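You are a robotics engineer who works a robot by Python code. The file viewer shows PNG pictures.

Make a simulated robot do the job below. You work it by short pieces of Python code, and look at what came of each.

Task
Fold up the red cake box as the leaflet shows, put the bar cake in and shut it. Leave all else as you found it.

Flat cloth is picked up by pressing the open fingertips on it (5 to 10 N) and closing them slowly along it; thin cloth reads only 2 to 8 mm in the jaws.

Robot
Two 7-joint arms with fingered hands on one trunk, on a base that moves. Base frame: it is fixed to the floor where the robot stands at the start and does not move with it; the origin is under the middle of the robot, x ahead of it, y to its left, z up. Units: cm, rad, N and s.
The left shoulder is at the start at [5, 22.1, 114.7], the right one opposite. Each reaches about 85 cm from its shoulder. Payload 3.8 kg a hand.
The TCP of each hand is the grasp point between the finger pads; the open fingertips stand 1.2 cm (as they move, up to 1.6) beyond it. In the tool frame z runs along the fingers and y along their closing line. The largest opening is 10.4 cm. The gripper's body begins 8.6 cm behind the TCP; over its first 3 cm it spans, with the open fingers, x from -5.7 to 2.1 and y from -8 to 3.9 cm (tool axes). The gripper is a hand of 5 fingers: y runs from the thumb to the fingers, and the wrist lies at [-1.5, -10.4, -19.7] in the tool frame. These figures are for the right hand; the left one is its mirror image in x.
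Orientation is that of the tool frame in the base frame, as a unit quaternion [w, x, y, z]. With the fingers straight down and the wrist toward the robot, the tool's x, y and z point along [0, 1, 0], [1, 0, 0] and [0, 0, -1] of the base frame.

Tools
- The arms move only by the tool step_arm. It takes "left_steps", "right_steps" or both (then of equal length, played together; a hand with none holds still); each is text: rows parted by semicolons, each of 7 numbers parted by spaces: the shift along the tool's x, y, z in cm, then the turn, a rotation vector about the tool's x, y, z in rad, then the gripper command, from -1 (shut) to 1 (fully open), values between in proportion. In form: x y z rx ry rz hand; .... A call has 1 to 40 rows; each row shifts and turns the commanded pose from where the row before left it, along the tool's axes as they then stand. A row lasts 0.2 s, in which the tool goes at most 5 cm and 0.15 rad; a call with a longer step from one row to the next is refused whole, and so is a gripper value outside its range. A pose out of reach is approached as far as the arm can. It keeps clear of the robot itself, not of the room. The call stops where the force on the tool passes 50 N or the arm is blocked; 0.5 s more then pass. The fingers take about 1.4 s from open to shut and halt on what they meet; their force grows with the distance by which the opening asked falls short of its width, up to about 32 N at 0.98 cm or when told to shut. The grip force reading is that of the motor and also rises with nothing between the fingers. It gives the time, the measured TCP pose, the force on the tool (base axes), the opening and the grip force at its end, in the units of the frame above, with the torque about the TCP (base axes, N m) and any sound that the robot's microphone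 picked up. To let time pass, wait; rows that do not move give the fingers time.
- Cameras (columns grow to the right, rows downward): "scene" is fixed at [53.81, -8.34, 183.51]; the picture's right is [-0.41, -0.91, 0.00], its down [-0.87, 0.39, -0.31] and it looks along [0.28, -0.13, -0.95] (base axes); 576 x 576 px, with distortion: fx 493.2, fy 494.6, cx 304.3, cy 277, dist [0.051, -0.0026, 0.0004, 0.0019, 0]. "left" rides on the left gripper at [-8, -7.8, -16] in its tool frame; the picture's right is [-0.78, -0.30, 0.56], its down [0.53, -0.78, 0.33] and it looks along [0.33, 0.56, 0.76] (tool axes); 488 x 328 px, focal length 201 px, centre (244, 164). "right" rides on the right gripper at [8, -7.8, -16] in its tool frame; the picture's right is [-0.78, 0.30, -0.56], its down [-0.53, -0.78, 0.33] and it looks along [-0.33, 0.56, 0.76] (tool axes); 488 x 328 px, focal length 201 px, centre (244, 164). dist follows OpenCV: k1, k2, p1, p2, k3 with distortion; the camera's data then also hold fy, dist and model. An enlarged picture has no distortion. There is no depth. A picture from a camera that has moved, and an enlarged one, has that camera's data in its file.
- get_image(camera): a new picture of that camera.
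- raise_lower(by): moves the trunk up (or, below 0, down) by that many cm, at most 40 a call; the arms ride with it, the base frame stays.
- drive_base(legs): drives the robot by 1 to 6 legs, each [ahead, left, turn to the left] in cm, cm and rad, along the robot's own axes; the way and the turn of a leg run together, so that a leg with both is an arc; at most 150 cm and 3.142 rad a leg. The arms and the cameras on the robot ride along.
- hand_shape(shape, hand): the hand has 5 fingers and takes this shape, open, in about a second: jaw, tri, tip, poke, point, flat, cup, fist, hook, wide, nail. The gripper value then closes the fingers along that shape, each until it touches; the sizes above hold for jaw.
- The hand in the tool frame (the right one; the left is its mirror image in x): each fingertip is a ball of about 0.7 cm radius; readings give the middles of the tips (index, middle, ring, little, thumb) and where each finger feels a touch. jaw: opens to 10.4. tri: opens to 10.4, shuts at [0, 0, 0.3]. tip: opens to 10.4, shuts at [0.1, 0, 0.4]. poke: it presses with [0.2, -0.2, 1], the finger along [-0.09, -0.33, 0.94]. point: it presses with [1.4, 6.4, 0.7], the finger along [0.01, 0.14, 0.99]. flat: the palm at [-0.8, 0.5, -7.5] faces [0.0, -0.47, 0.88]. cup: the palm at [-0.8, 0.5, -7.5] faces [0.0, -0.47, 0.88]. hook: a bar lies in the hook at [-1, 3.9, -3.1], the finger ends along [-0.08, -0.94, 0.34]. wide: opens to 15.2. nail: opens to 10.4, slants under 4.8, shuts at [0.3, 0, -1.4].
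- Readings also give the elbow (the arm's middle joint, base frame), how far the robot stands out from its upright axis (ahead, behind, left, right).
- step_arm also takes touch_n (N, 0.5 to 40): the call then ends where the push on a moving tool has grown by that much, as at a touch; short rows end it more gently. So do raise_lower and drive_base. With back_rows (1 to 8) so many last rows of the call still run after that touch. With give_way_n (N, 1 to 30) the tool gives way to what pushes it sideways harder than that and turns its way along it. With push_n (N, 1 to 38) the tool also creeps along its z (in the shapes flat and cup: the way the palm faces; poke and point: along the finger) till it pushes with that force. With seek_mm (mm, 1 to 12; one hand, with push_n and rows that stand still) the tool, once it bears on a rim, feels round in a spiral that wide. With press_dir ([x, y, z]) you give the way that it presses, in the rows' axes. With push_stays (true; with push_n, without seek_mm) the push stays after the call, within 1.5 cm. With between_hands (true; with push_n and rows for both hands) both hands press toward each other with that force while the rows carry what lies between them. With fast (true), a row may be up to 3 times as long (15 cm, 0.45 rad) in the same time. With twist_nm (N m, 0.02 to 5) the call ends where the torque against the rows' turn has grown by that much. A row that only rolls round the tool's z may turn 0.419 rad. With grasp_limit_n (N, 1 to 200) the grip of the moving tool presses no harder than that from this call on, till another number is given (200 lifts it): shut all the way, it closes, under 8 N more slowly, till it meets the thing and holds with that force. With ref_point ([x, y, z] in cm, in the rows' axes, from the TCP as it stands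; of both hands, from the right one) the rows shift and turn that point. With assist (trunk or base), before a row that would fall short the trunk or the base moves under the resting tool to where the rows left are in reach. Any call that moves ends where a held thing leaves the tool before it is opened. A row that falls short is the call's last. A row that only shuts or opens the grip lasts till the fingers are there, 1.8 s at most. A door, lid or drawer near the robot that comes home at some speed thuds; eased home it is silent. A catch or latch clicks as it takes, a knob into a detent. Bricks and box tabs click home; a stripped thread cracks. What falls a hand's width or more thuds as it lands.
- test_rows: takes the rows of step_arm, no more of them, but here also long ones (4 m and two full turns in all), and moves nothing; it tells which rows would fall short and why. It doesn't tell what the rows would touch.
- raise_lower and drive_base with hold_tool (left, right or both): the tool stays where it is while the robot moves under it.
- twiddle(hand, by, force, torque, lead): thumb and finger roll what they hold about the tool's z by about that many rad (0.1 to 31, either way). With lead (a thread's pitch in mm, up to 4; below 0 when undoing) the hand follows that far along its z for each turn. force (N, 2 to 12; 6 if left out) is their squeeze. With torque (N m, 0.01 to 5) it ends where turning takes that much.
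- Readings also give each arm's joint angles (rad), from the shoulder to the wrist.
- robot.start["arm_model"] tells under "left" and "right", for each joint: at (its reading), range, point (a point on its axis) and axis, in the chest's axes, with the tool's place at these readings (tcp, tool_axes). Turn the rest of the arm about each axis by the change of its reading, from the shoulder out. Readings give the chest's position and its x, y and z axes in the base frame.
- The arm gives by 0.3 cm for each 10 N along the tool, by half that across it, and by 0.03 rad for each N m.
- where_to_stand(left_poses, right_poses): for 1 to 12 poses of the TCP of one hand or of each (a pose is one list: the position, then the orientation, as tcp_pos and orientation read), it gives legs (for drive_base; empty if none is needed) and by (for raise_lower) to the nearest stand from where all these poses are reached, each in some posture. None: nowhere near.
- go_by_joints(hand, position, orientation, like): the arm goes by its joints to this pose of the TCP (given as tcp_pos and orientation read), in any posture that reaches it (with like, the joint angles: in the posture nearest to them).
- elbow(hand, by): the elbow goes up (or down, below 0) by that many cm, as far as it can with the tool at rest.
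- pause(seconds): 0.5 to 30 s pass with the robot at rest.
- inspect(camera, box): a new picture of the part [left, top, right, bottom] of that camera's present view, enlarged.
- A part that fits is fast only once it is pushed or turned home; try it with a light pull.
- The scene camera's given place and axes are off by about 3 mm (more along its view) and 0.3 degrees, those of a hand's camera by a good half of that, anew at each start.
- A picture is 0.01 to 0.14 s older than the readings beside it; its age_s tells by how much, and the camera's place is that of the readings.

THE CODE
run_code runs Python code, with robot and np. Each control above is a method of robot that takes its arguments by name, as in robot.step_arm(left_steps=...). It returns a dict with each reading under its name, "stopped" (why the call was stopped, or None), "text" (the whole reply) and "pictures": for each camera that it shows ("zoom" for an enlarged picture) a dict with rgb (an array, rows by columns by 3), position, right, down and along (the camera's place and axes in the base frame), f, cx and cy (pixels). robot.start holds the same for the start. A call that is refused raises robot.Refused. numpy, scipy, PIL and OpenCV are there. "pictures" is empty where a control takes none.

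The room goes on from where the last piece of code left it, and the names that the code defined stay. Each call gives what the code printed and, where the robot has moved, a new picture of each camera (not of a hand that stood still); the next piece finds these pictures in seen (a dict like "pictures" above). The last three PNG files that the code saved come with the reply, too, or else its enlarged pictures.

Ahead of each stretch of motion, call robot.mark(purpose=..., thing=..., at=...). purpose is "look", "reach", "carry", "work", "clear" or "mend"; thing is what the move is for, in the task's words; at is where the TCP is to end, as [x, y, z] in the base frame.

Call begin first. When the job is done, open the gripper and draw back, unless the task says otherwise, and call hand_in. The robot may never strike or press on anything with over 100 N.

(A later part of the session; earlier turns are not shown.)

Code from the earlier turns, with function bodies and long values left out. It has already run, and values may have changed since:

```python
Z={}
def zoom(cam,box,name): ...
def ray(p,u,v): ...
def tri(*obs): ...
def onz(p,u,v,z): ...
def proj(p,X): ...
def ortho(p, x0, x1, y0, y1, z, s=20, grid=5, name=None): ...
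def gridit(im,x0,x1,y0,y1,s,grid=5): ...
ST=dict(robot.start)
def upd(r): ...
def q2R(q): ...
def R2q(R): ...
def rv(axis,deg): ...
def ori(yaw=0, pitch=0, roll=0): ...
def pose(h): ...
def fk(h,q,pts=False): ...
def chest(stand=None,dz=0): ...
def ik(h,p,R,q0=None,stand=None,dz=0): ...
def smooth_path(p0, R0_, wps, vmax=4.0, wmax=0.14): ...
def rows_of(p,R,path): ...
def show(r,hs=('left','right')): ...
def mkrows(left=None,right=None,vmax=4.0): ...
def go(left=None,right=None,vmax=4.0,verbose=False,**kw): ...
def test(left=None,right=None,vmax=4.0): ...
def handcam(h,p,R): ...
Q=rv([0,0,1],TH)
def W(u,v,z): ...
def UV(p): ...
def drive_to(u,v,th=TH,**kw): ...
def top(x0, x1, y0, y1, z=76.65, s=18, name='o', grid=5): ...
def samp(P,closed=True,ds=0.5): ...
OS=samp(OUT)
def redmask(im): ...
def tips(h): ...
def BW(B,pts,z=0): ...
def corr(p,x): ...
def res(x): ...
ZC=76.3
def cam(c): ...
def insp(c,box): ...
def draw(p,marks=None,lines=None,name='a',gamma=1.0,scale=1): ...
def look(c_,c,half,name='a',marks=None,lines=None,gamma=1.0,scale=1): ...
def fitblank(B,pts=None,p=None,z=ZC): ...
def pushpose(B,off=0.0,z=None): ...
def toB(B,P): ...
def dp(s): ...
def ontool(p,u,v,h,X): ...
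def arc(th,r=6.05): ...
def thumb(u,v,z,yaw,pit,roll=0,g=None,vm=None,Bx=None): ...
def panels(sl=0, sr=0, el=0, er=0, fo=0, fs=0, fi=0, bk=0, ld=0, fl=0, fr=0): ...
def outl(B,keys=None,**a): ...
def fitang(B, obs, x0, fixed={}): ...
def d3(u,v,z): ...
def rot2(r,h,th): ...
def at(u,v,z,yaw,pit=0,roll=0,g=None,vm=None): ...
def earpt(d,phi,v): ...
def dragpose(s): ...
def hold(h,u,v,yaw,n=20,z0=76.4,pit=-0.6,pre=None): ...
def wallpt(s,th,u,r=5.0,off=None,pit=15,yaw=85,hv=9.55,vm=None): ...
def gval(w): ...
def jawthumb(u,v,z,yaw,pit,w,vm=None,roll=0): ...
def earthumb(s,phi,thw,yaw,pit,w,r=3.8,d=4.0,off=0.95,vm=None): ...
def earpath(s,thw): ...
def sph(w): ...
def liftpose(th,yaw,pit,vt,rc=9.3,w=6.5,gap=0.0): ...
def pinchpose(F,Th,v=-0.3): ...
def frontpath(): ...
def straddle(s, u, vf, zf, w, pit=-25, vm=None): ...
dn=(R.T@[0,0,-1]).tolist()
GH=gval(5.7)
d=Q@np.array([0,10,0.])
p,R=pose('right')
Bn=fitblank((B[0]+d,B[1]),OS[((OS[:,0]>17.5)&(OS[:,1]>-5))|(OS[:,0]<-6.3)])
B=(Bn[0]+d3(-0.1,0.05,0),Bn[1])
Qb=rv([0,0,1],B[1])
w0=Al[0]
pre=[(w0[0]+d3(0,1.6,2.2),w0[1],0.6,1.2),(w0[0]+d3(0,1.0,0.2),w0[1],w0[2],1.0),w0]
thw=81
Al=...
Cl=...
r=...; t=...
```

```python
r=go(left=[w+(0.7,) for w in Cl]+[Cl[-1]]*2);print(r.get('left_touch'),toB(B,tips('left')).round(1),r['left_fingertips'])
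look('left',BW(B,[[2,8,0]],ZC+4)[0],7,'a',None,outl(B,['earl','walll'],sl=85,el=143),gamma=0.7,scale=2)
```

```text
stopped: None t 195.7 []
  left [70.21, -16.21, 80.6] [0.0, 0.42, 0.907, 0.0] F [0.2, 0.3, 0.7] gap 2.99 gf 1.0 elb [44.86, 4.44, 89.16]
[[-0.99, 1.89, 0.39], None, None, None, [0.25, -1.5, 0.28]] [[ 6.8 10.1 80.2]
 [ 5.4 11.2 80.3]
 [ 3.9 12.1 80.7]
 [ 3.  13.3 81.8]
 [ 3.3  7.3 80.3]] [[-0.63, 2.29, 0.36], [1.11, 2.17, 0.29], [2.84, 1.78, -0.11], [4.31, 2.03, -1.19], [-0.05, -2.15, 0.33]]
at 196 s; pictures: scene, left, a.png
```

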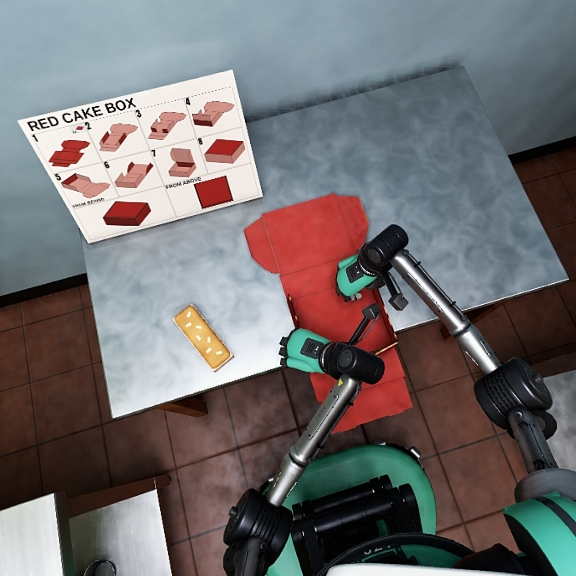

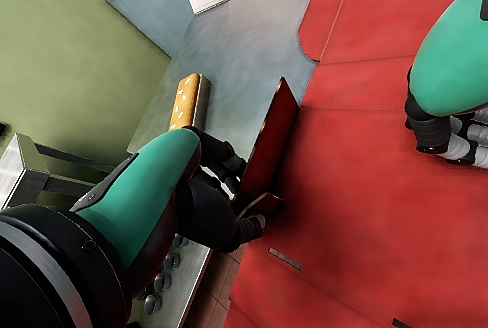

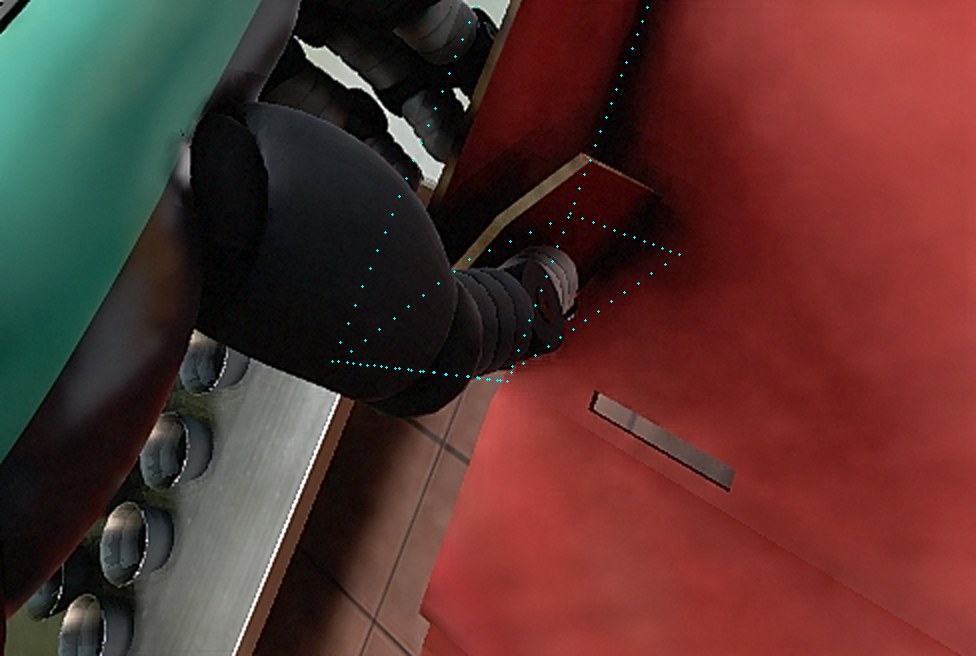

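```python
rel=[earthumb(1,*a)+(1.0,) for a in[(135,85,-47,0,5.2),(115,82,-47,0,6.6),(98,81,-46,3,7.6),(86,81,-42,8,7.8)]]
rel+=[(rel[-1][0]+d3(-0.3,0,2.5),rel[-1][1],0.45,1.5),(rel[-1][0]+d3(-0.5,0.5,5.5),ori(B[1]+35,12),0.45,2)]
WF=4.9
S2=liftpose(0,-65,45,5.5,w=WF,gap=0.5)
mid=[at(-5,14,87,-15,28,g=0.2,vm=3),(S2[0]+d3(0,9,11),S2[1],S2[2],3)]
robot.mark(purpose="clear",thing="left ear",at=rel[-1][0].round(1).tolist())
t=test(left=rel+mid)
r=go(left=rel)
look('left',BW(B,[[2,8,0]],ZC+4)[0],7,'a',None,outl(B,['earl','walll'],sl=81,el=85),gamma=0.7,scale=2)
robot.mark(purpose="reach",thing="front wall",at=S2[0].round(1).tolist())
t=test(left=mid+[(S2[0]+d3(0,7.5,1),S2[1],S2[2],2.5),S2])
```

```text
left hand would fall short: row 15, 16, 17, 18, 19 (row 15: joint 4 at its end (1 is at the shoulder); short by 1.0 cm and 0.105 rad; another posture of the arm reaches the last pose; with assist the robot looks for a place from which the rows are in reach)
left fingertips at the last pose, as now bent (base frame): [[55.8, -9.1, 81.5], [57.4, -8.5, 81.5], [58.8, -7.5, 81.4], [60.0, -6.3, 82.4], [55.4, -5.9, 78.4]]
stopped: None t 197.8 []
  left [67.64, -14.92, 86.69] [0.051, 0.509, 0.855, 0.09] F [0.0, 1.1, -0.3] gap 7.62 gf 0.1 elb [42.5, 5.51, 88.17]
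left hand would fall short: row 7, 8, 9, 10, 11 (row 7: joint 4 at its end (1 is at the shoulder); short by 1.1 cm and 0.122 rad; another posture of the arm reaches the last pose; with assist the robot looks for a place from which the rows are in reach)
left fingertips at the last pose, as now bent (base frame): [[55.2, -19.6, 72.2], [56.8, -19.0, 72.2], [58.4, -18.2, 72.5], [59.3, -16.8, 73.3], [53.8, -13.2, 65.8]]
at 198 s; pictures: scene, left, a.png
```

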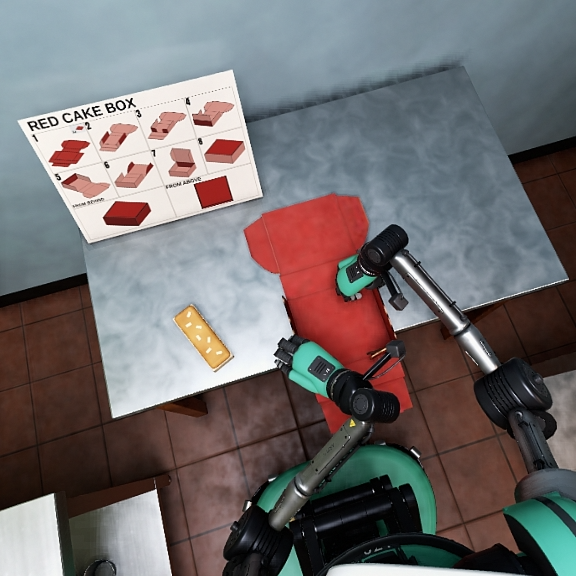

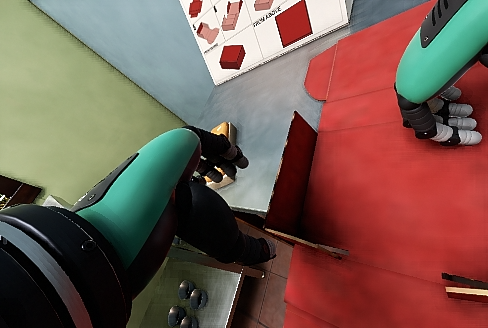

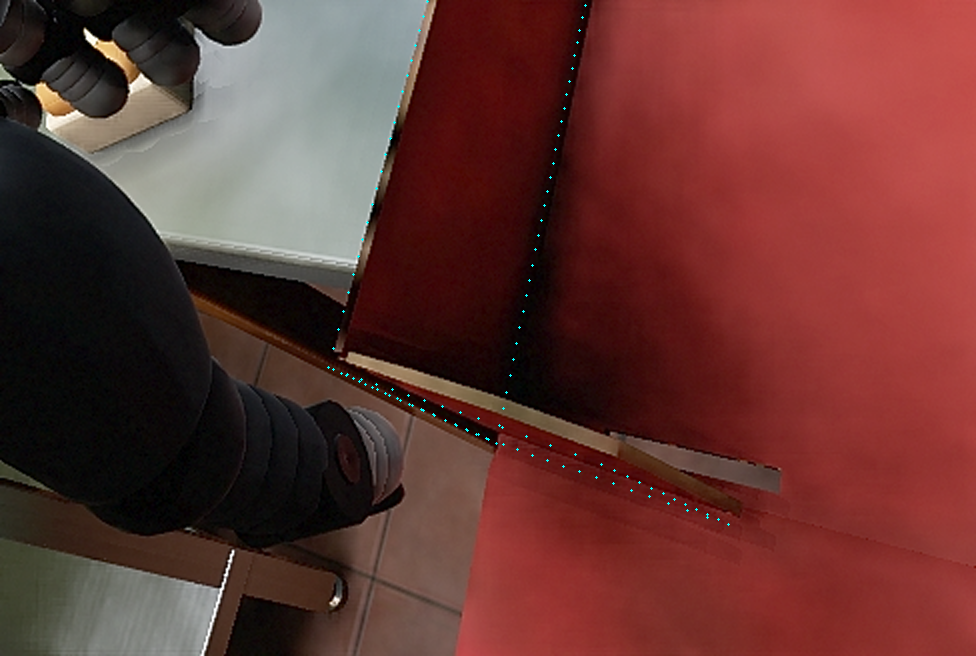

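```python
def pinchpose2(F,pit,w,v=1.0):
    R=ori(0,pit);tcp=np.array([F[0],v,F[1]])-R@[0,w/2+0.7,0.35]
    return (BW(B,[tcp],76.15)[0],ori(B[1],pit),gval(w))
def front2():
    S2=liftpose(0,-65,45,5.5,w=WF,gap=0.5)
    P0=[at(-2,14,87,-20,12,g=0.2,vm=3),at(-6,17,84,-62,20,g=gval(WF),vm=3),(S2[0]+d3(0,8.5,6),ori(B[1]-65,35),S2[2],3),(S2[0]+d3(0,7.5,1),S2[1],S2[2],2.5),(S2[0]+d3(0,5,0),S2[1],S2[2],2),S2+(2,)]
    P1=[liftpose(*a,w=WF) for a in[(6,-64,45,5.2),(15,-60,45,4.8),(25,-54,45,4.5),(35,-47,45,4.2),(45,-39,46,3.8),(55,-31,47,3.4),(65,-23,48,3),(75,-15,49,2.6,9.6),(84,-8,50,2.3,9.9)]]
    P2=[pinchpose2(*a,WF) for a in[((-0.5,10.15),51),((1.5,10.1),52),((3.0,9.3),52),((3.95,8.15),44),((4.45,6.7),34)]]
    return P0,P1,P2
P0,P1,P2=front2()
q=np.array(ST['left_joint angles'])
for w in P0+P1+P2:
    q,e,el,mg=ik('left',w[0],w[1],q);th=w[0]+w[1]@[0,-3.25,0.28];print(toB(B,w[0]).round(1),toB(B,th).round(1),q.round(2),e,UV(el).round(0),mg)
test(left=P0+P1[:3]);
test(left=[w[:3] for w in P0[:2]+P0[3:4]+P0[5:]+P1[1::2]+P2[::2]]);
```

```text
[[-2. 14. 87.]] [[-4.9 15.1 86.1]] [ 0.7   0.83 -1.07  2.47  0.19 -1.37  1.01] 0.0 [-27.  26.  97.] 0.05
[[-6. 17. 84.]] [[-7.4 19.6 82.6]] [ 0.53  1.3  -0.96  2.39  1.02 -0.41 -0.04] 0.0 [-34.  34. 106.] 0.12
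[[-10.6  15.8  75.2]] [[-11.7  18.   73.1]] [ 0.33  1.22 -1.17  2.15  0.4   0.18  0.23] 0.0 [-36.  33. 103.] 0.36
[[-10.6  14.8  70.2]] [[-11.5  16.7  67.7]] [ 0.16  1.02 -1.07  1.85  0.2   0.48  0.28] 0.0 [-38.  29.  97.] 0.66
[[-10.6  12.3  69.2]] [[-11.5  14.2  66.7]] [ 0.13  0.92 -1.04  1.82  0.11  0.44  0.33] 0.0 [-38.  28.  95.] 0.7
[[-10.6   7.3  69.2]] [[-11.5   9.2  66.7]] [ 0.13  0.79 -1.04  1.8   0.02  0.33  0.35] 0.0 [-38.  25.  92.] 0.71
[[-10.7   6.9  70.7]] [[-11.6   8.8  68.2]] [ 0.1   0.8  -1.01  1.87  0.03  0.28  0.34] 0.0 [-38.  25.  93.] 0.65
[[-7.2  6.4 70.3]] [[-8.3  8.2 67.9]] [ 0.12  0.72 -0.97  1.81  0.05  0.24  0.33] 0.0 [-38.  23.  91.] 0.7
[[-8.   5.9 71.9]] [[-9.2  7.6 69.4]] [-0.05  0.66 -0.84  1.91  0.18  0.15  0.1 ] 0.0 [-42.  23.  90.] 0.6
[[-10.5   5.3  75.5]] [[-11.9   6.8  73. ]] [-0.34  0.53 -0.67  2.09  0.2   0.03 -0.12] 0.0 [-50.  20.  90.] 0.42
[[-9.3  4.5 76.8]] [[-10.9   5.8  74.3]] [-0.46  0.32 -0.59  2.1   0.15  0.01 -0.25] 0.0 [-53.  14.  90.] 0.41
[[-9.1  3.7 79.7]] [[-10.9   4.7  77.1]] [-0.61  0.1  -0.56  2.16  0.02 -0.   -0.33] 0.0 [-57.   8.  92.] 0.35
[[-7.5  2.9 80.6]] [[-9.3  3.7 78. ]] [-0.16  0.43 -1.    2.11  1.72  0.68 -1.73] 0.0 [-46.  16.  88.] 0.4
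[[-6.4  2.1 83. ]] [[-8.2  2.6 80.4]] [-0.09  0.33 -1.09  2.1   1.72  0.88 -1.8 ] 0.0 [-45.  13.  87.] 0.42
[[-4.6  1.5 83.7]] [[-6.5  1.8 81. ]] [-0.05  0.22 -1.1   2.01  1.67  1.   -1.8 ] 0.0 [-44.  11.  86.] 0.5
[[-2.8  1.  84.1]] [[-4.6  1.  81.4]] [ 0.    0.1  -1.12  1.89  1.61  1.14 -1.78] 0.0 [-42.   7.  86.] 0.5
[[-0.7  1.  84. ]] [[-2.5  1.  81.2]] [ 0.06  0.1  -1.1   1.86  1.64  1.13 -1.76] 0.0 [-41.   7.  85.] 0.5
[[ 0.8  1.  83.2]] [[-1.   1.  80.4]] [ 0.1   0.1  -1.09  1.81  1.67  1.12 -1.73] 0.0 [-39.   6.  85.] 0.5
[[ 1.4  1.  82.4]] [[-0.7  1.  79.9]] [ 0.13  0.08 -1.07  1.85  1.88  1.15 -1.87] 0.0 [-39.   6.  85.] 0.48
[[ 1.6  1.  81.4]] [[-0.9  1.  79.3]] [ 0.17  0.05 -1.04  1.88  2.11  1.22 -2.03] 0.0 [-37.   5.  86.] 0.45
every row is in reach
left fingertips at the last pose, as now bent (base frame): [[58.3, -21.1, 75.0], [59.8, -20.3, 75.0], [61.2, -19.2, 75.2], [61.9, -17.6, 76.0], [55.7, -15.1, 68.6]]
every row is in reach
left fingertips at the last pose, as now bent (base frame): [[70.0, -24.8, 83.7], [70.2, -23.1, 83.7], [70.2, -21.4, 84.0], [69.4, -19.9, 85.0], [62.5, -23.3, 78.7]]
at 198 s; pictures: scene
```

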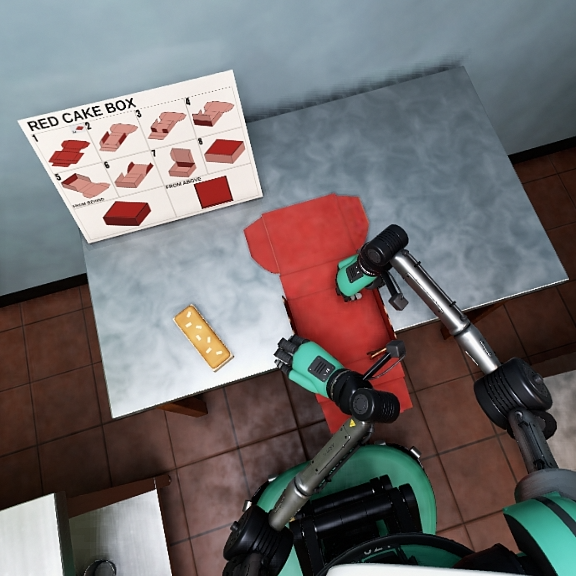

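```python
p=insp('left',[0,100,170,260]);draw(p,None,None,'a',0.6,2);Z['a']=p
sc=cam('scene')
s_=insp('scene',[0,440,136,576]);draw(s_,None,None,'b',0.6,1.3);Z['b']=s_
```

```text
at 198 s; pictures: a.png, b.png
```

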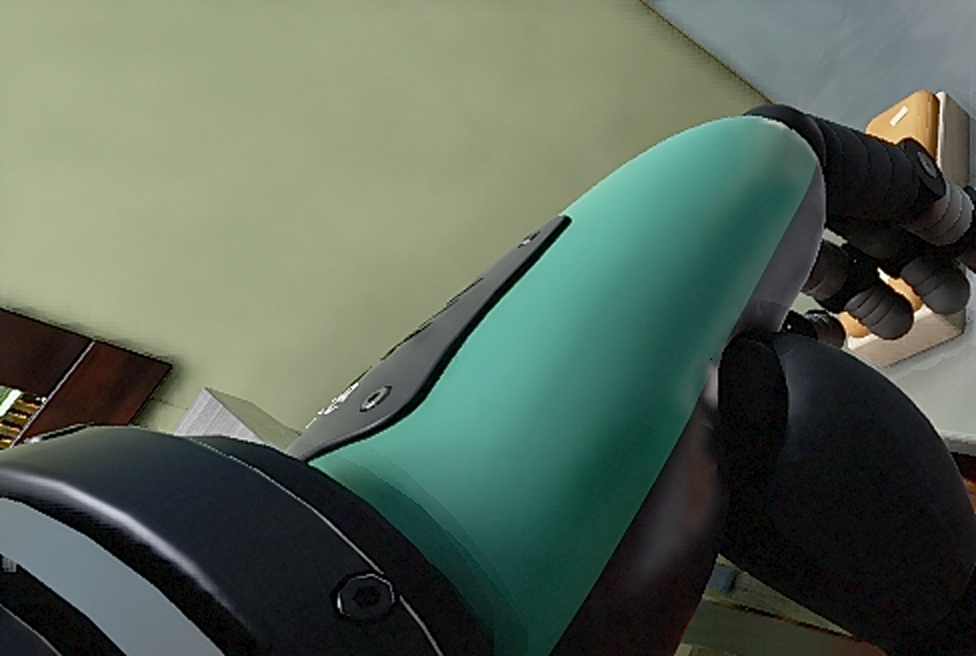

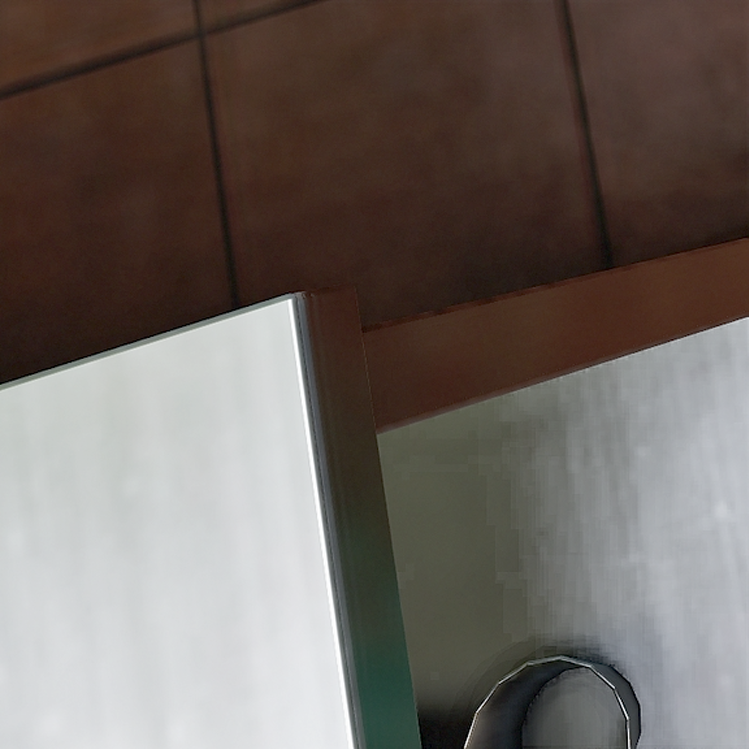

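```python
hc=handcam('left',np.array([68.64,-15.58,80.62]),q2R([0.002,0.421,0.907,-0.002]))
for uv in [(18,133),(33,160),(25,150),(28,178)]:
    X,e=tri((Z['b'],297/1.3,294/1.3),(hc,*uv));print(uv,X,e,UV(X).round(1))
for z in (70,75,80,85,90,100): 
    X=onz(Z['b'],297/1.3,294/1.3,z);print(z,UV(X).round(1),proj(hc,X).round(0))
```

```text
(18, 133) [66.78 32.79 92.97] [np.float64(3.05), np.float64(3.05)] [-8.3 32.  93. ]
(33, 160) [64.82 34.51 89.24] [np.float64(0.7), np.float64(0.7)] [-10.4  33.5  89.2]
(25, 150) [65.5  33.76 90.99] [np.float64(1.56), np.float64(1.56)] [-9.6 32.8 91. ]
(28, 178) [62.94 34.33 88.96] [np.float64(1.22), np.float64(1.22)] [-12.3  33.   89. ]
70 [-10.1  42.2  70. ] [[112. 175.]]
75 [-10.4  39.9  75. ] [[ 96. 172.]]
80 [-10.6  37.6  80. ] [[ 77. 170.]]
85 [-10.9  35.3  85. ] [[ 53. 166.]]
90 [-11.1  32.9  90. ] [[ 23. 162.]]
100 [-11.6  28.3 100. ] [[-69. 150.]]
at 198 s; pictures: none, as the robot has not moved
```

```python
robot.mark(purpose="reach",thing="front wall",at=S2[0].round(1).tolist())
r=drive_to(-50,-19,hold_tool='right');print(r['text'])
```

```text
stopped: None t 199.6 []
  left [62.17, -17.17, 86.72] [0.053, 0.508, 0.855, 0.09] F [-0.2, -0.3, 0.2] gap 7.62 gf 0.0 elb [36.99, 3.09, 87.62]
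  right [77.46, -34.06, 78.14] [-0.013, 0.069, 0.975, -0.211] F [-0.4, -2.0, 18.2] gap 4.16 gf 0.2 elb [46.44, -41.25, 101.02]
[19.15, -12.33, -0.128] [-49.76383078 -18.80565197   0.        ]
time_s: 199.6
left_tcp_pos: [62.17, -17.17, 86.72]
left_orientation: [0.053, 0.508, 0.855, 0.09]
left_ft_force: [-0.2, -0.3, 0.2]
left_torque: [0.04, 0.0, -0.02]
left_finger_gap: 7.62
left_gripper_force: 0.0
left_shape: jaw
left_fingertips: [[-0.55, 4.58, 0.44], [1.06, 4.47, 0.46], [2.73, 4.47, 0.0], [4.15, 4.28, -1.34], [0.01, -4.63, 0.32]]
left_joint angles: [0.449, -0.07, -0.906, 1.93, -0.733, -2.005, 1.141]
left_elbow: [36.99, 3.09, 87.62]
right_tcp_pos: [77.46, -34.06, 78.14]
right_orientation: [-0.013, 0.069, 0.975, -0.211]
right_ft_force: [-0.4, -2.0, 18.2]
right_still pressing with: 18
right_torque: [0.42, 0.01, 0.01]
right_finger_gap: 4.16
right_gripper_force: 0.2
right_shape: jaw
right_fingertips: [[0.63, 2.23, 0.15], [-1.11, 2.49, 0.14], [-2.74, 2.5, 0.03], [-4.23, 2.77, -1.23], [0.1, -2.84, 0.23]]
right_touch: [[0.85, 2.27, 0.95], [-0.98, 2.89, 0.8], -, -, [0.18, -3.06, -3.12]]
right_joint angles: [1.134, 0.162, -0.691, 0.803, 0.855, -1.543, -1.21]
right_elbow: [46.44, -41.25, 101.02]
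trunk travel left (down, up): [-22.7, 22.9]
robot x, y, heading: [19.15, -12.33, -0.128]
stands out: [66.9, 37.4, 35.7, 36.5]
chest position: [19.94, -12.46, 115.38]
chest axes: [[0.9825, -0.1265, -0.1366], [0.1278, 0.9918, 0.0002], [0.1355, -0.0177, 0.9906]]
at 200 s; pictures: scene, left
```

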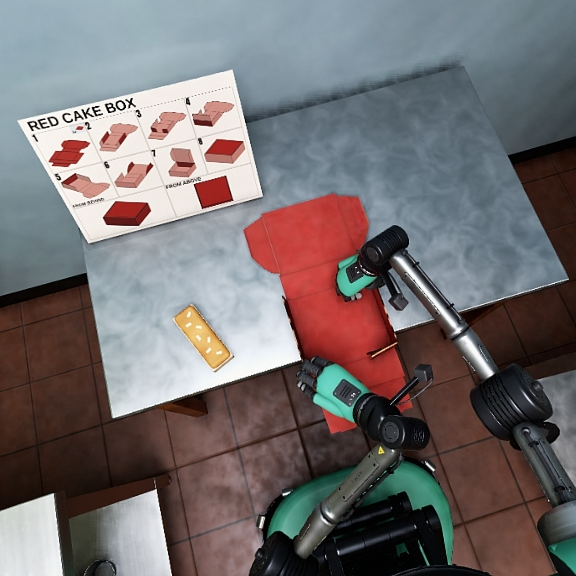

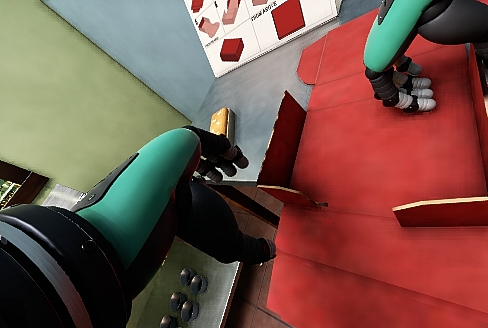

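```python
def liftpose(th,yaw,pit,vt,rt,w=4.9,gap=0.0):
    R=ori(yaw,pit);S_=sph(w);P=(R@S_[:,:3].T).T;P=P-P[4]+[0,vt,0]
    t=np.radians(th);m=np.array([-np.sin(t),0,-np.cos(t)]);e=np.array([-np.cos(t),0,np.sin(t)])
    ok=abs(P[:,1])<9.8;dm=np.where(ok,P@m-S_[:,3],99);k=np.argmin(dm)
    tip=P[4]+m*(0.08+gap-dm[k])+e*(rt-P[4]@e);tcp=tip-R@S_[4,:3]
    return (BW(B,[tcp],76.15)[0],ori(B[1]+yaw,pit),gval(w))
S2=liftpose(0,-60,45,5.0,7.5,gap=0.3)
P0=[at(-6,14,86,-15,14,g=gval(WF),vm=3),at(-8,16,82,-55,24,g=gval(WF),vm=3),(S2[0]+d3(0,8.3,5.5),ori(B[1]-60,36),S2[2],3),(S2[0]+d3(0,7.5,1),S2[1],S2[2],2.5),(S2[0]+d3(0,5,0),S2[1],S2[2],2),S2+(2,)]
P1=[liftpose(*a) for a in[(6,-59,45,4.8,7.6),(15,-56,45,4.5,7.8),(25,-51,45,4.2,8.1),(35,-45,45,4.0,8.4),(45,-38,46,3.7,8.7),(55,-30,47,3.3,9.0),(65,-22,48,3,9.3),(75,-14,49,2.6,9.6),(84,-7,50,2.3,9.9)]]
P2=[pinchpose2(*a,WF) for a in[((-0.5,10.15),51),((1.5,10.1),52),((3.0,9.3),52),((3.95,8.15),44),((4.45,6.7),34)]]
for w in P0+P1+P2: print(toB(B,w[0]).round(1),end=' ')
t=test(left=P0+P1[:4])
if 'short' not in t['text']:
    r=go(left=P0);print(r.get('left_touch'),r['left_joint angles'],UV(r['left_elbow']),r['left_fingertips'])
    look('left',BW(B,[[-7,6,0]],ZC)[0],9,'a',None,outl(B,['outer','inner']),gamma=0.7,scale=2)
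```

```text
[[-6. 14. 86.]] [[-8. 16. 82.]] [[-9.7 14.9 73.1]] [[-9.7 14.1 68.6]] [[-9.7 11.6 67.6]] [[-9.7  6.6 67.6]] [[-10.4   6.4  69.1]] [[-11.2   5.9  71.1]] [[-11.8   5.4  73.2]] [[-11.6   5.   75.9]] [[-10.7   4.3  78.3]] [[-9.5  3.5 80.3]] [[-8.   2.9 81.8]] [[-6.3  2.1 82.9]] [[-4.6  1.5 83.7]] [[-2.8  1.  84.1]] [[-0.7  1.  84. ]] [[ 0.8  1.  83.2]] [[ 1.4  1.  82.4]] [[ 1.6  1.  81.4]] every row is in reach
left fingertips at the last pose, as now bent (base frame): [[55.3, -21.3, 78.8], [56.6, -20.2, 78.8], [57.8, -19.0, 79.1], [58.2, -17.3, 79.8], [51.7, -15.8, 72.4]]
stopped: None t 204.9 []
  left [55.73, -16.77, 67.63] [0.373, 0.905, 0.187, 0.077] F [-0.1, -0.7, -0.3] gap 4.92 gf 0.1 elb [40.17, 26.86, 95.51]
[None, [0.91, 4.37, -7.81], None, None, None] [0.654, 0.824, -1.588, 1.649, 0.904, 0.51, -0.206] [-33.89387161  22.73758931  95.51      ] [[-0.62, 3.2, 0.41], [1.09, 3.21, 0.42], [2.79, 3.22, -0.01], [4.24, 3.38, -1.18], [0.06, -3.18, 0.31]]
at 205 s; pictures: scene, left, a.png
```

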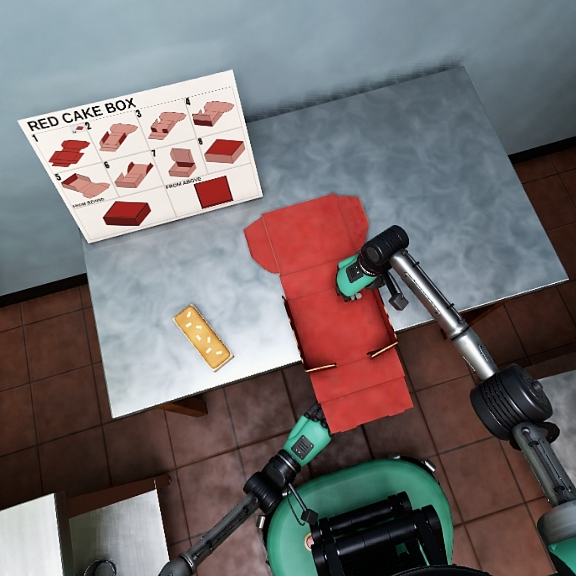

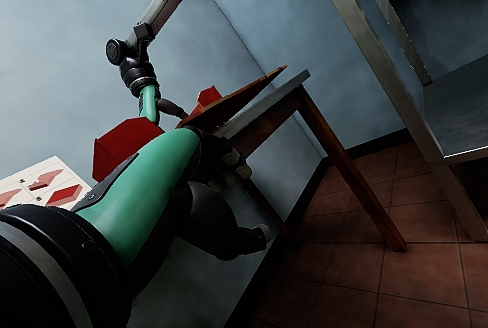

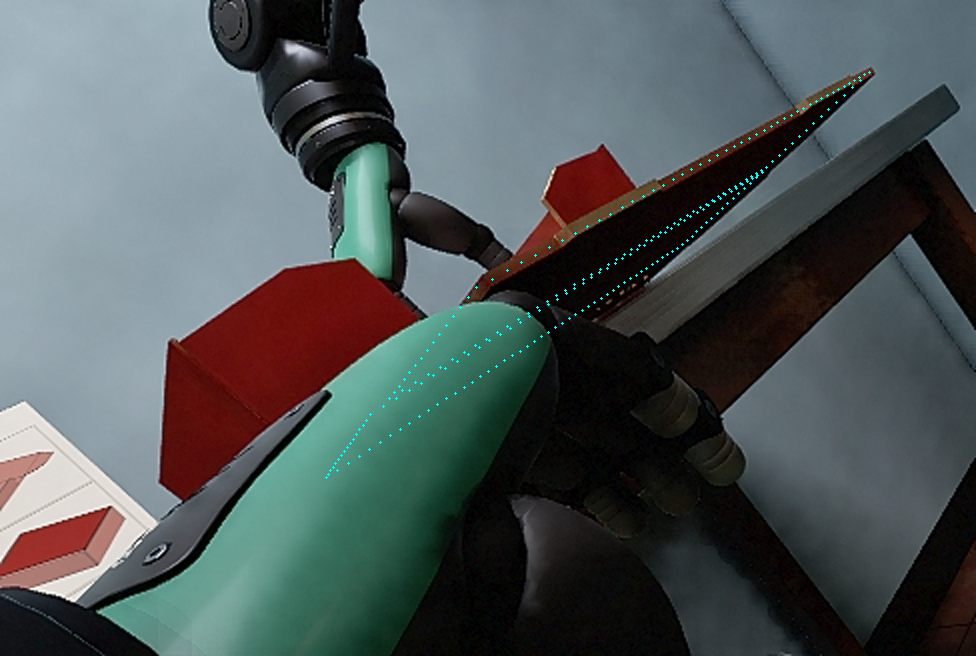

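```python
robot.mark(purpose="work",thing="front wall",at=P1[-1][0].round(1).tolist())
t=test(left=P1+P2)
r=go(left=[w+(1.6,) for w in P1[:7]]);print(r.get('left_touch'),r['left_joint angles'],UV(r['left_elbow']),r['right_ft_force'])
look('right',BW(B,[[0,0,0]],ZC+4)[0],13,'b',None,outl(B,['outer','inner','earl','earr'],fo=60,fs=10,fi=10,sl=82,el=87,sr=89,er=85),gamma=1,scale=2)
look('scene',BW(B,[[-1,0,0]],ZC+4)[0],14,'a',None,None,gamma=0.7,scale=1.6)
```

```text
every row is in reach
left fingertips at the last pose, as now bent (base frame): [[68.9, -24.6, 82.8], [69.1, -22.9, 82.8], [69.0, -21.2, 83.1], [68.7, -19.6, 84.2], [63.6, -23.4, 79.3]]
stopped: None t 208.1 []
  left [56.56, -20.79, 81.73] [0.349, 0.786, 0.466, 0.208] F [-1.5, 0.3, -0.2] gap 4.92 gf 0.2 elb [29.03, 22.44, 89.04]
[None, None, [3.15, 4.86, -1.03], None, None] [0.105, 0.572, -1.1, 2.142, 1.946, 0.813, -1.705] [-44.38195013  16.93791613  89.04      ] [-1.4, -1.7, 17.3]
at 208 s; pictures: scene, left, b.png, a.png
```

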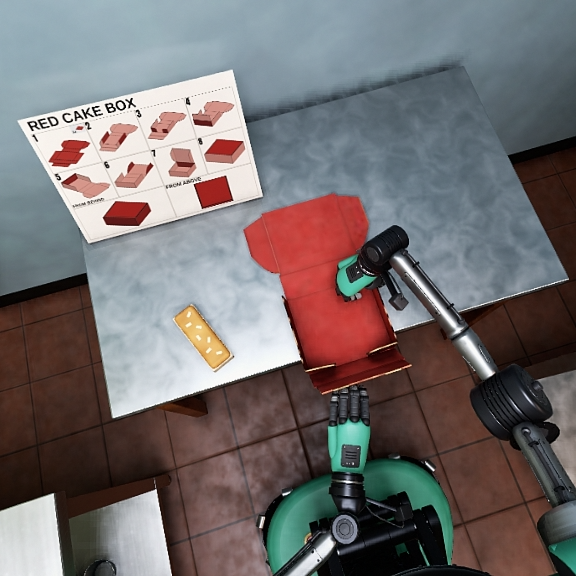

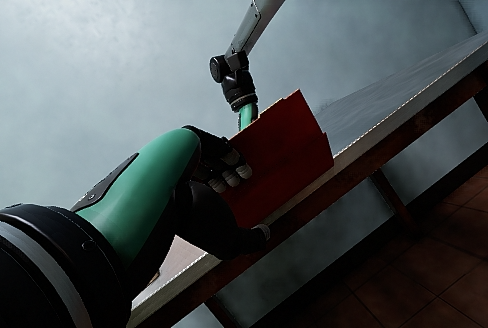

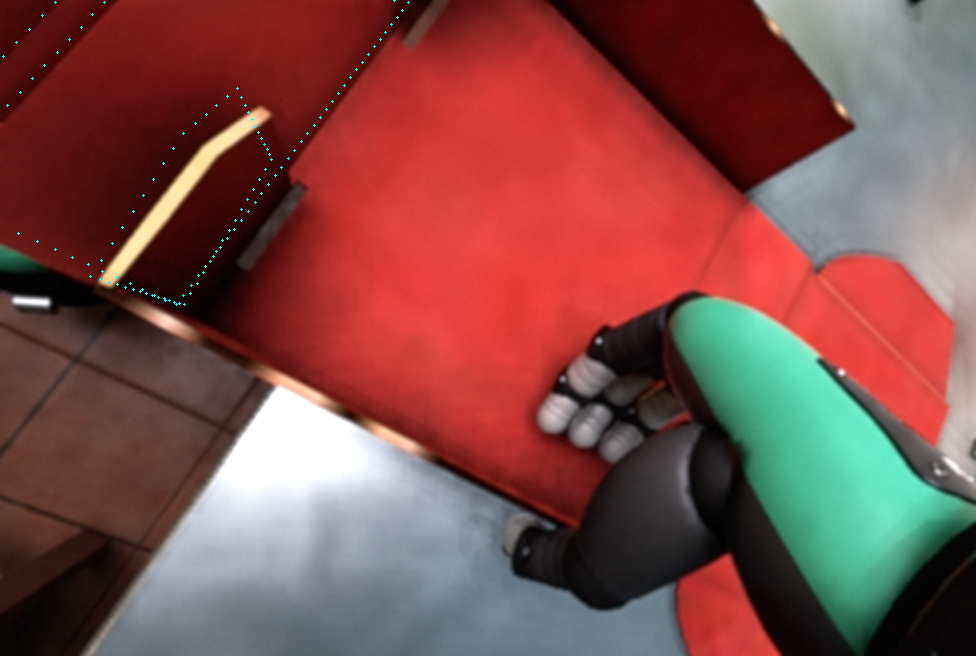

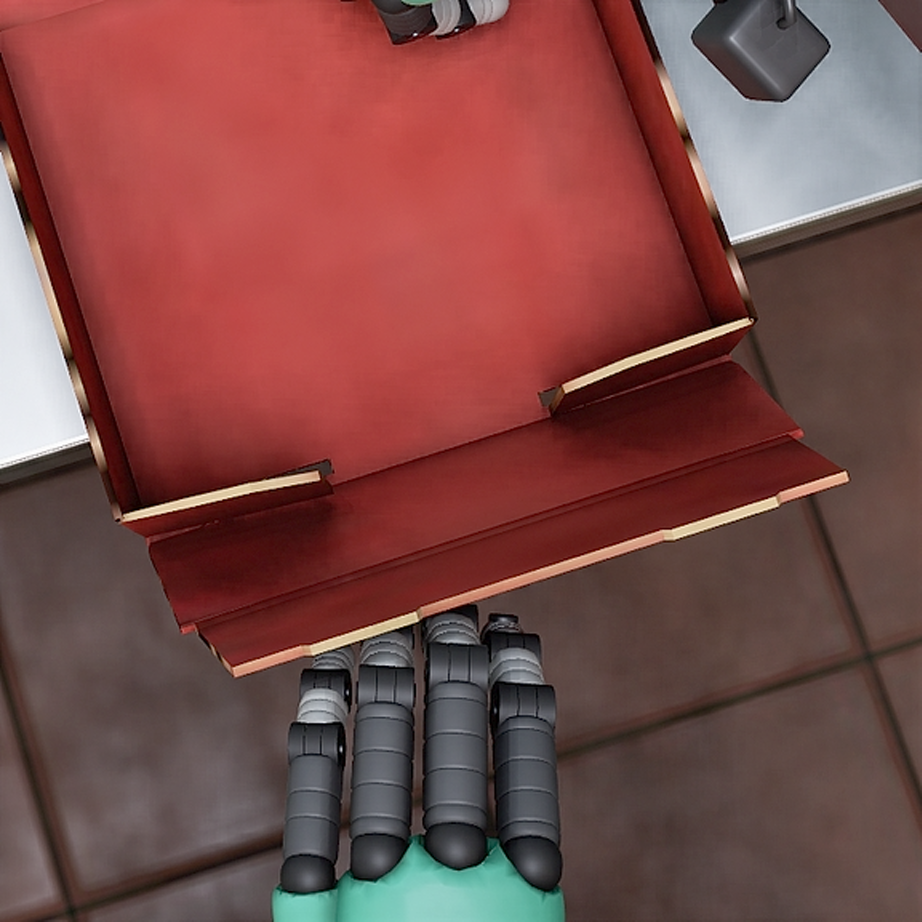

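```python
robot.mark(purpose="work",thing="inner front wall",at=P2[-1][0].round(1).tolist())
r=go(left=[w+(1.2,) for w in P1[7:]+P2[:3]]+[P2[2]]*2);print(r.get('left_touch'),Qb.T@r['left_mean force'],r['left_joint angles'],r['right_ft_force'])
print(toB(B,tips('left')).round(2))
look('right',BW(B,[[2,-2,0]],ZC+5)[0],12,'b',None,None,gamma=1,scale=2)
look('scene',BW(B,[[1,0,0]],ZC+5)[0],13,'a',None,outl(B,['outer','inner'],fo=90,fs=28,fi=28),gamma=0.7,scale=1.6)
look('left',BW(B,[[0,-4,0]],ZC+5)[0],9,'c',None,outl(B,['outer','inner'],fo=90,fs=28,fi=28),gamma=0.6,scale=2)
```

```text
stopped: None t 210.7 []
  left [65.4, -23.55, 83.36] [0.331, 0.669, 0.598, 0.293] F [-3.3, 0.0, 0.8] gap 4.92 gf 0.0 elb [30.71, 10.52, 85.72]
[None, [0.91, 3.03, 1.04], None, None, None] [-3.44613423 -0.49260416  1.83      ] [0.206, 0.161, -1.025, 1.801, 1.796, 1.065, -1.716] [1.3, -1.7, 18.9]
[[ 3.12  0.41 85.65]
 [ 2.97  2.13 85.65]
 [ 2.82  3.77 85.8 ]
 [ 1.96  5.27 86.74]
 [-0.85  1.06 80.65]]
at 211 s; pictures: scene, left, b.png, a.png, c.png
```

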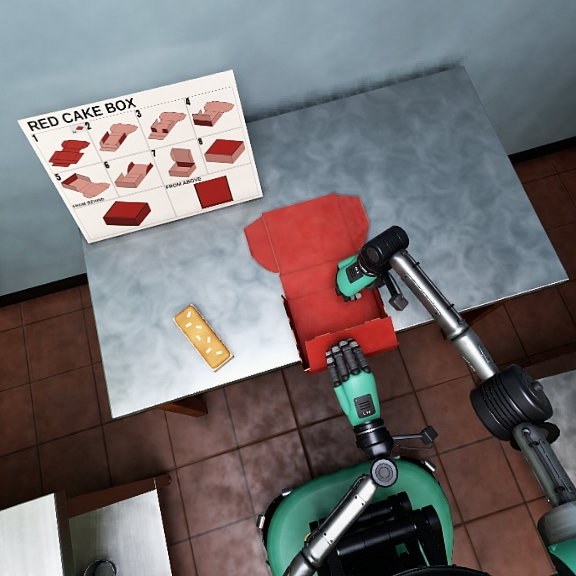

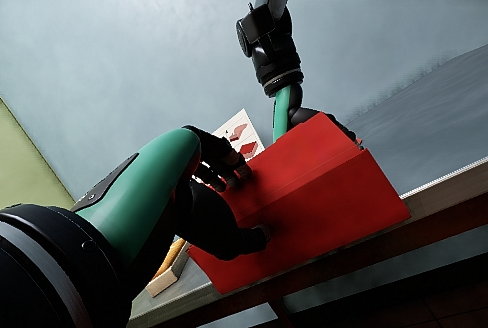

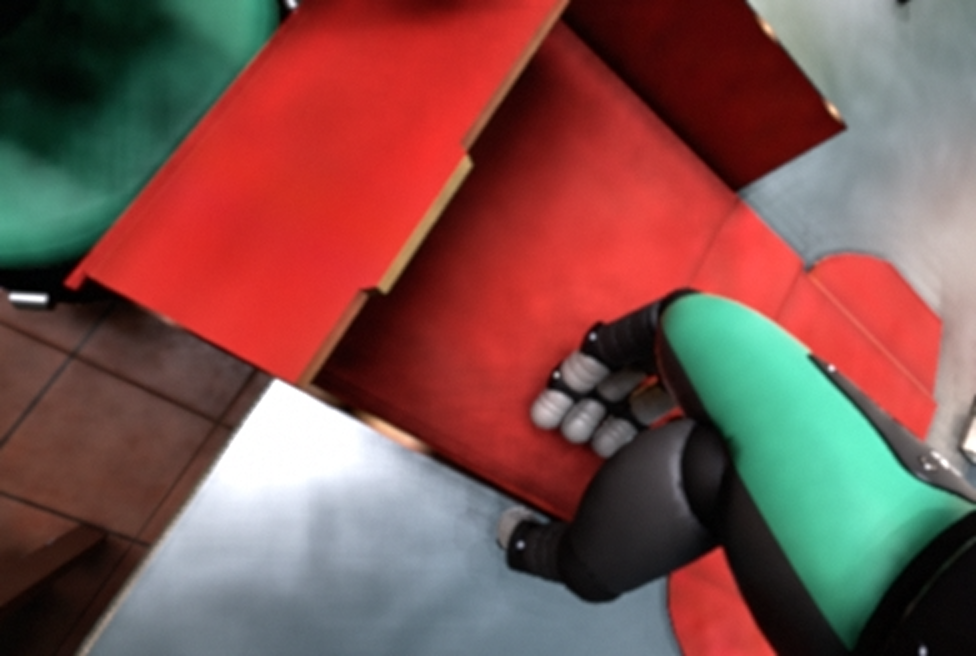

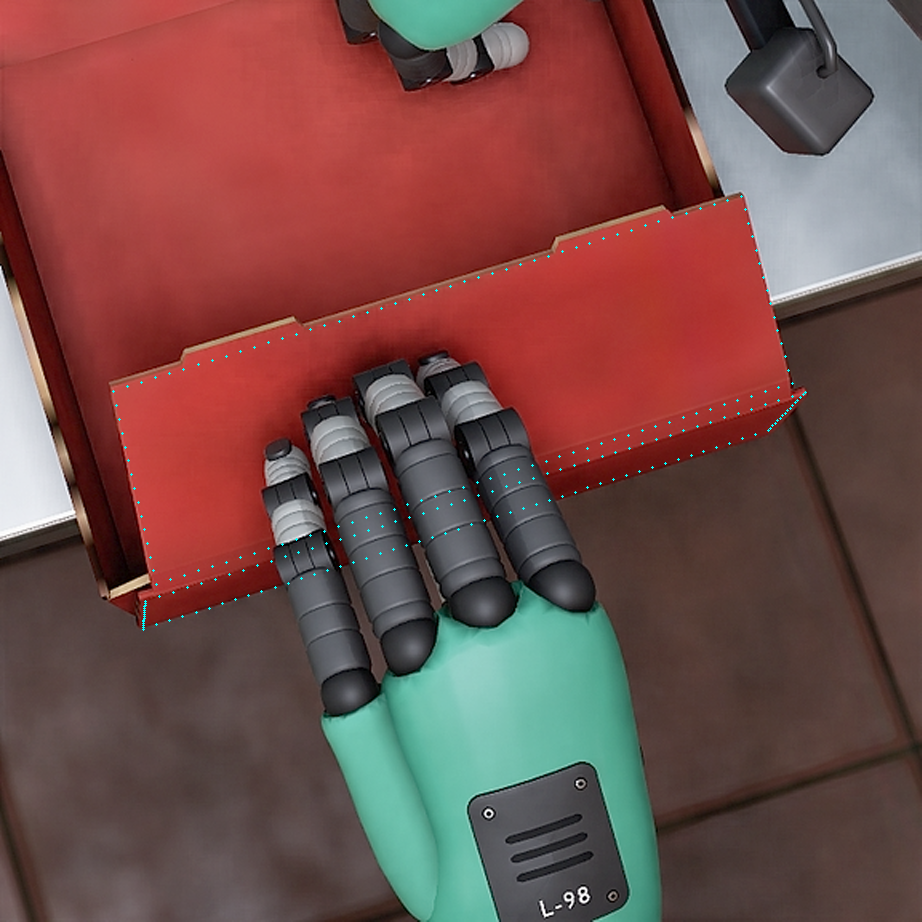

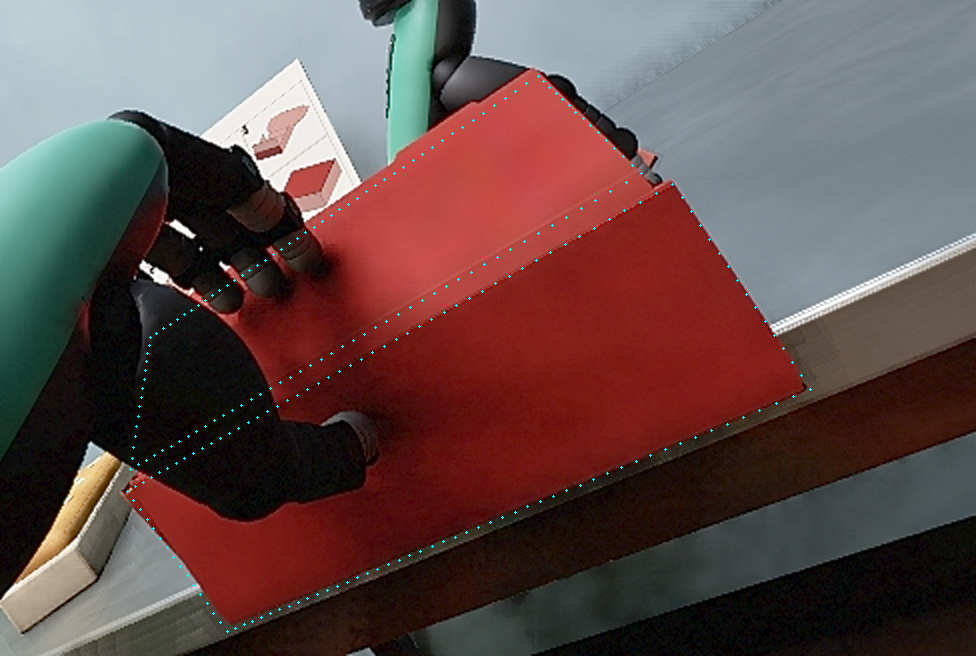

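```python
def pp3(F,thu=-0.95,w=WF): return pinchpose2(F,np.degrees(np.arccos((F[0]-thu)/(w+1.5))),w)
Pa=[pp3(F) for F in[(3.55,8.8),(4.0,8.15),(4.4,7.4),(4.65,6.6),(4.8,5.8),(4.85,5.2)]]
t=test(left=Pa)
r=go(left=[w+(0.7,) for w in Pa]+[Pa[-1]]*2);print(r.get('left_touch'),Qb.T@r['left_mean force'],r['left_joint angles'],r['right_ft_force'])
print(toB(B,tips('left')).round(2))
look('right',BW(B,[[2,-2,0]],ZC+5)[0],12,'b',None,None,gamma=1,scale=2)
look('scene',BW(B,[[1,0,0]],ZC+5)[0],13,'a',None,outl(B,['outer','inner'],fo=90,fs=58,fi=58),gamma=0.7,scale=1.6)
look('left',BW(B,[[0,-4,0]],ZC+5)[0],9,'c',None,outl(B,['outer','inner'],fo=90,fs=58,fi=58),gamma=0.6,scale=2)
```

```text
every row is in reach
left fingertips at the last pose, as now bent (base frame): [[69.5, -24.5, 81.2], [69.5, -22.8, 81.2], [69.7, -21.3, 81.4], [69.6, -19.6, 82.7], [63.7, -23.3, 78.6]]
stopped: None t 212.8 []
  left [66.59, -23.65, 80.84] [0.166, 0.729, 0.648, 0.145] F [1.5, -1.0, 8.2] gap 5.03 gf 0.0 elb [31.63, 6.48, 86.06]
[[-0.72, 2.8, 0.7], [1.33, 3.26, 1.04], None, None, None] [ 0.25295084 -0.01076434  7.86      ] [0.236, 0.017, -0.84, 1.855, 2.403, 1.176, -2.236] [1.3, -0.7, 18.3]
[[ 5.1   0.43 81.85]
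 [ 5.29  2.08 81.9 ]
 [ 4.92  3.79 82.11]
 [ 4.59  5.29 83.34]
 [-0.7   1.11 79.19]]
at 213 s; pictures: scene, left, b.png, a.png, c.png
```

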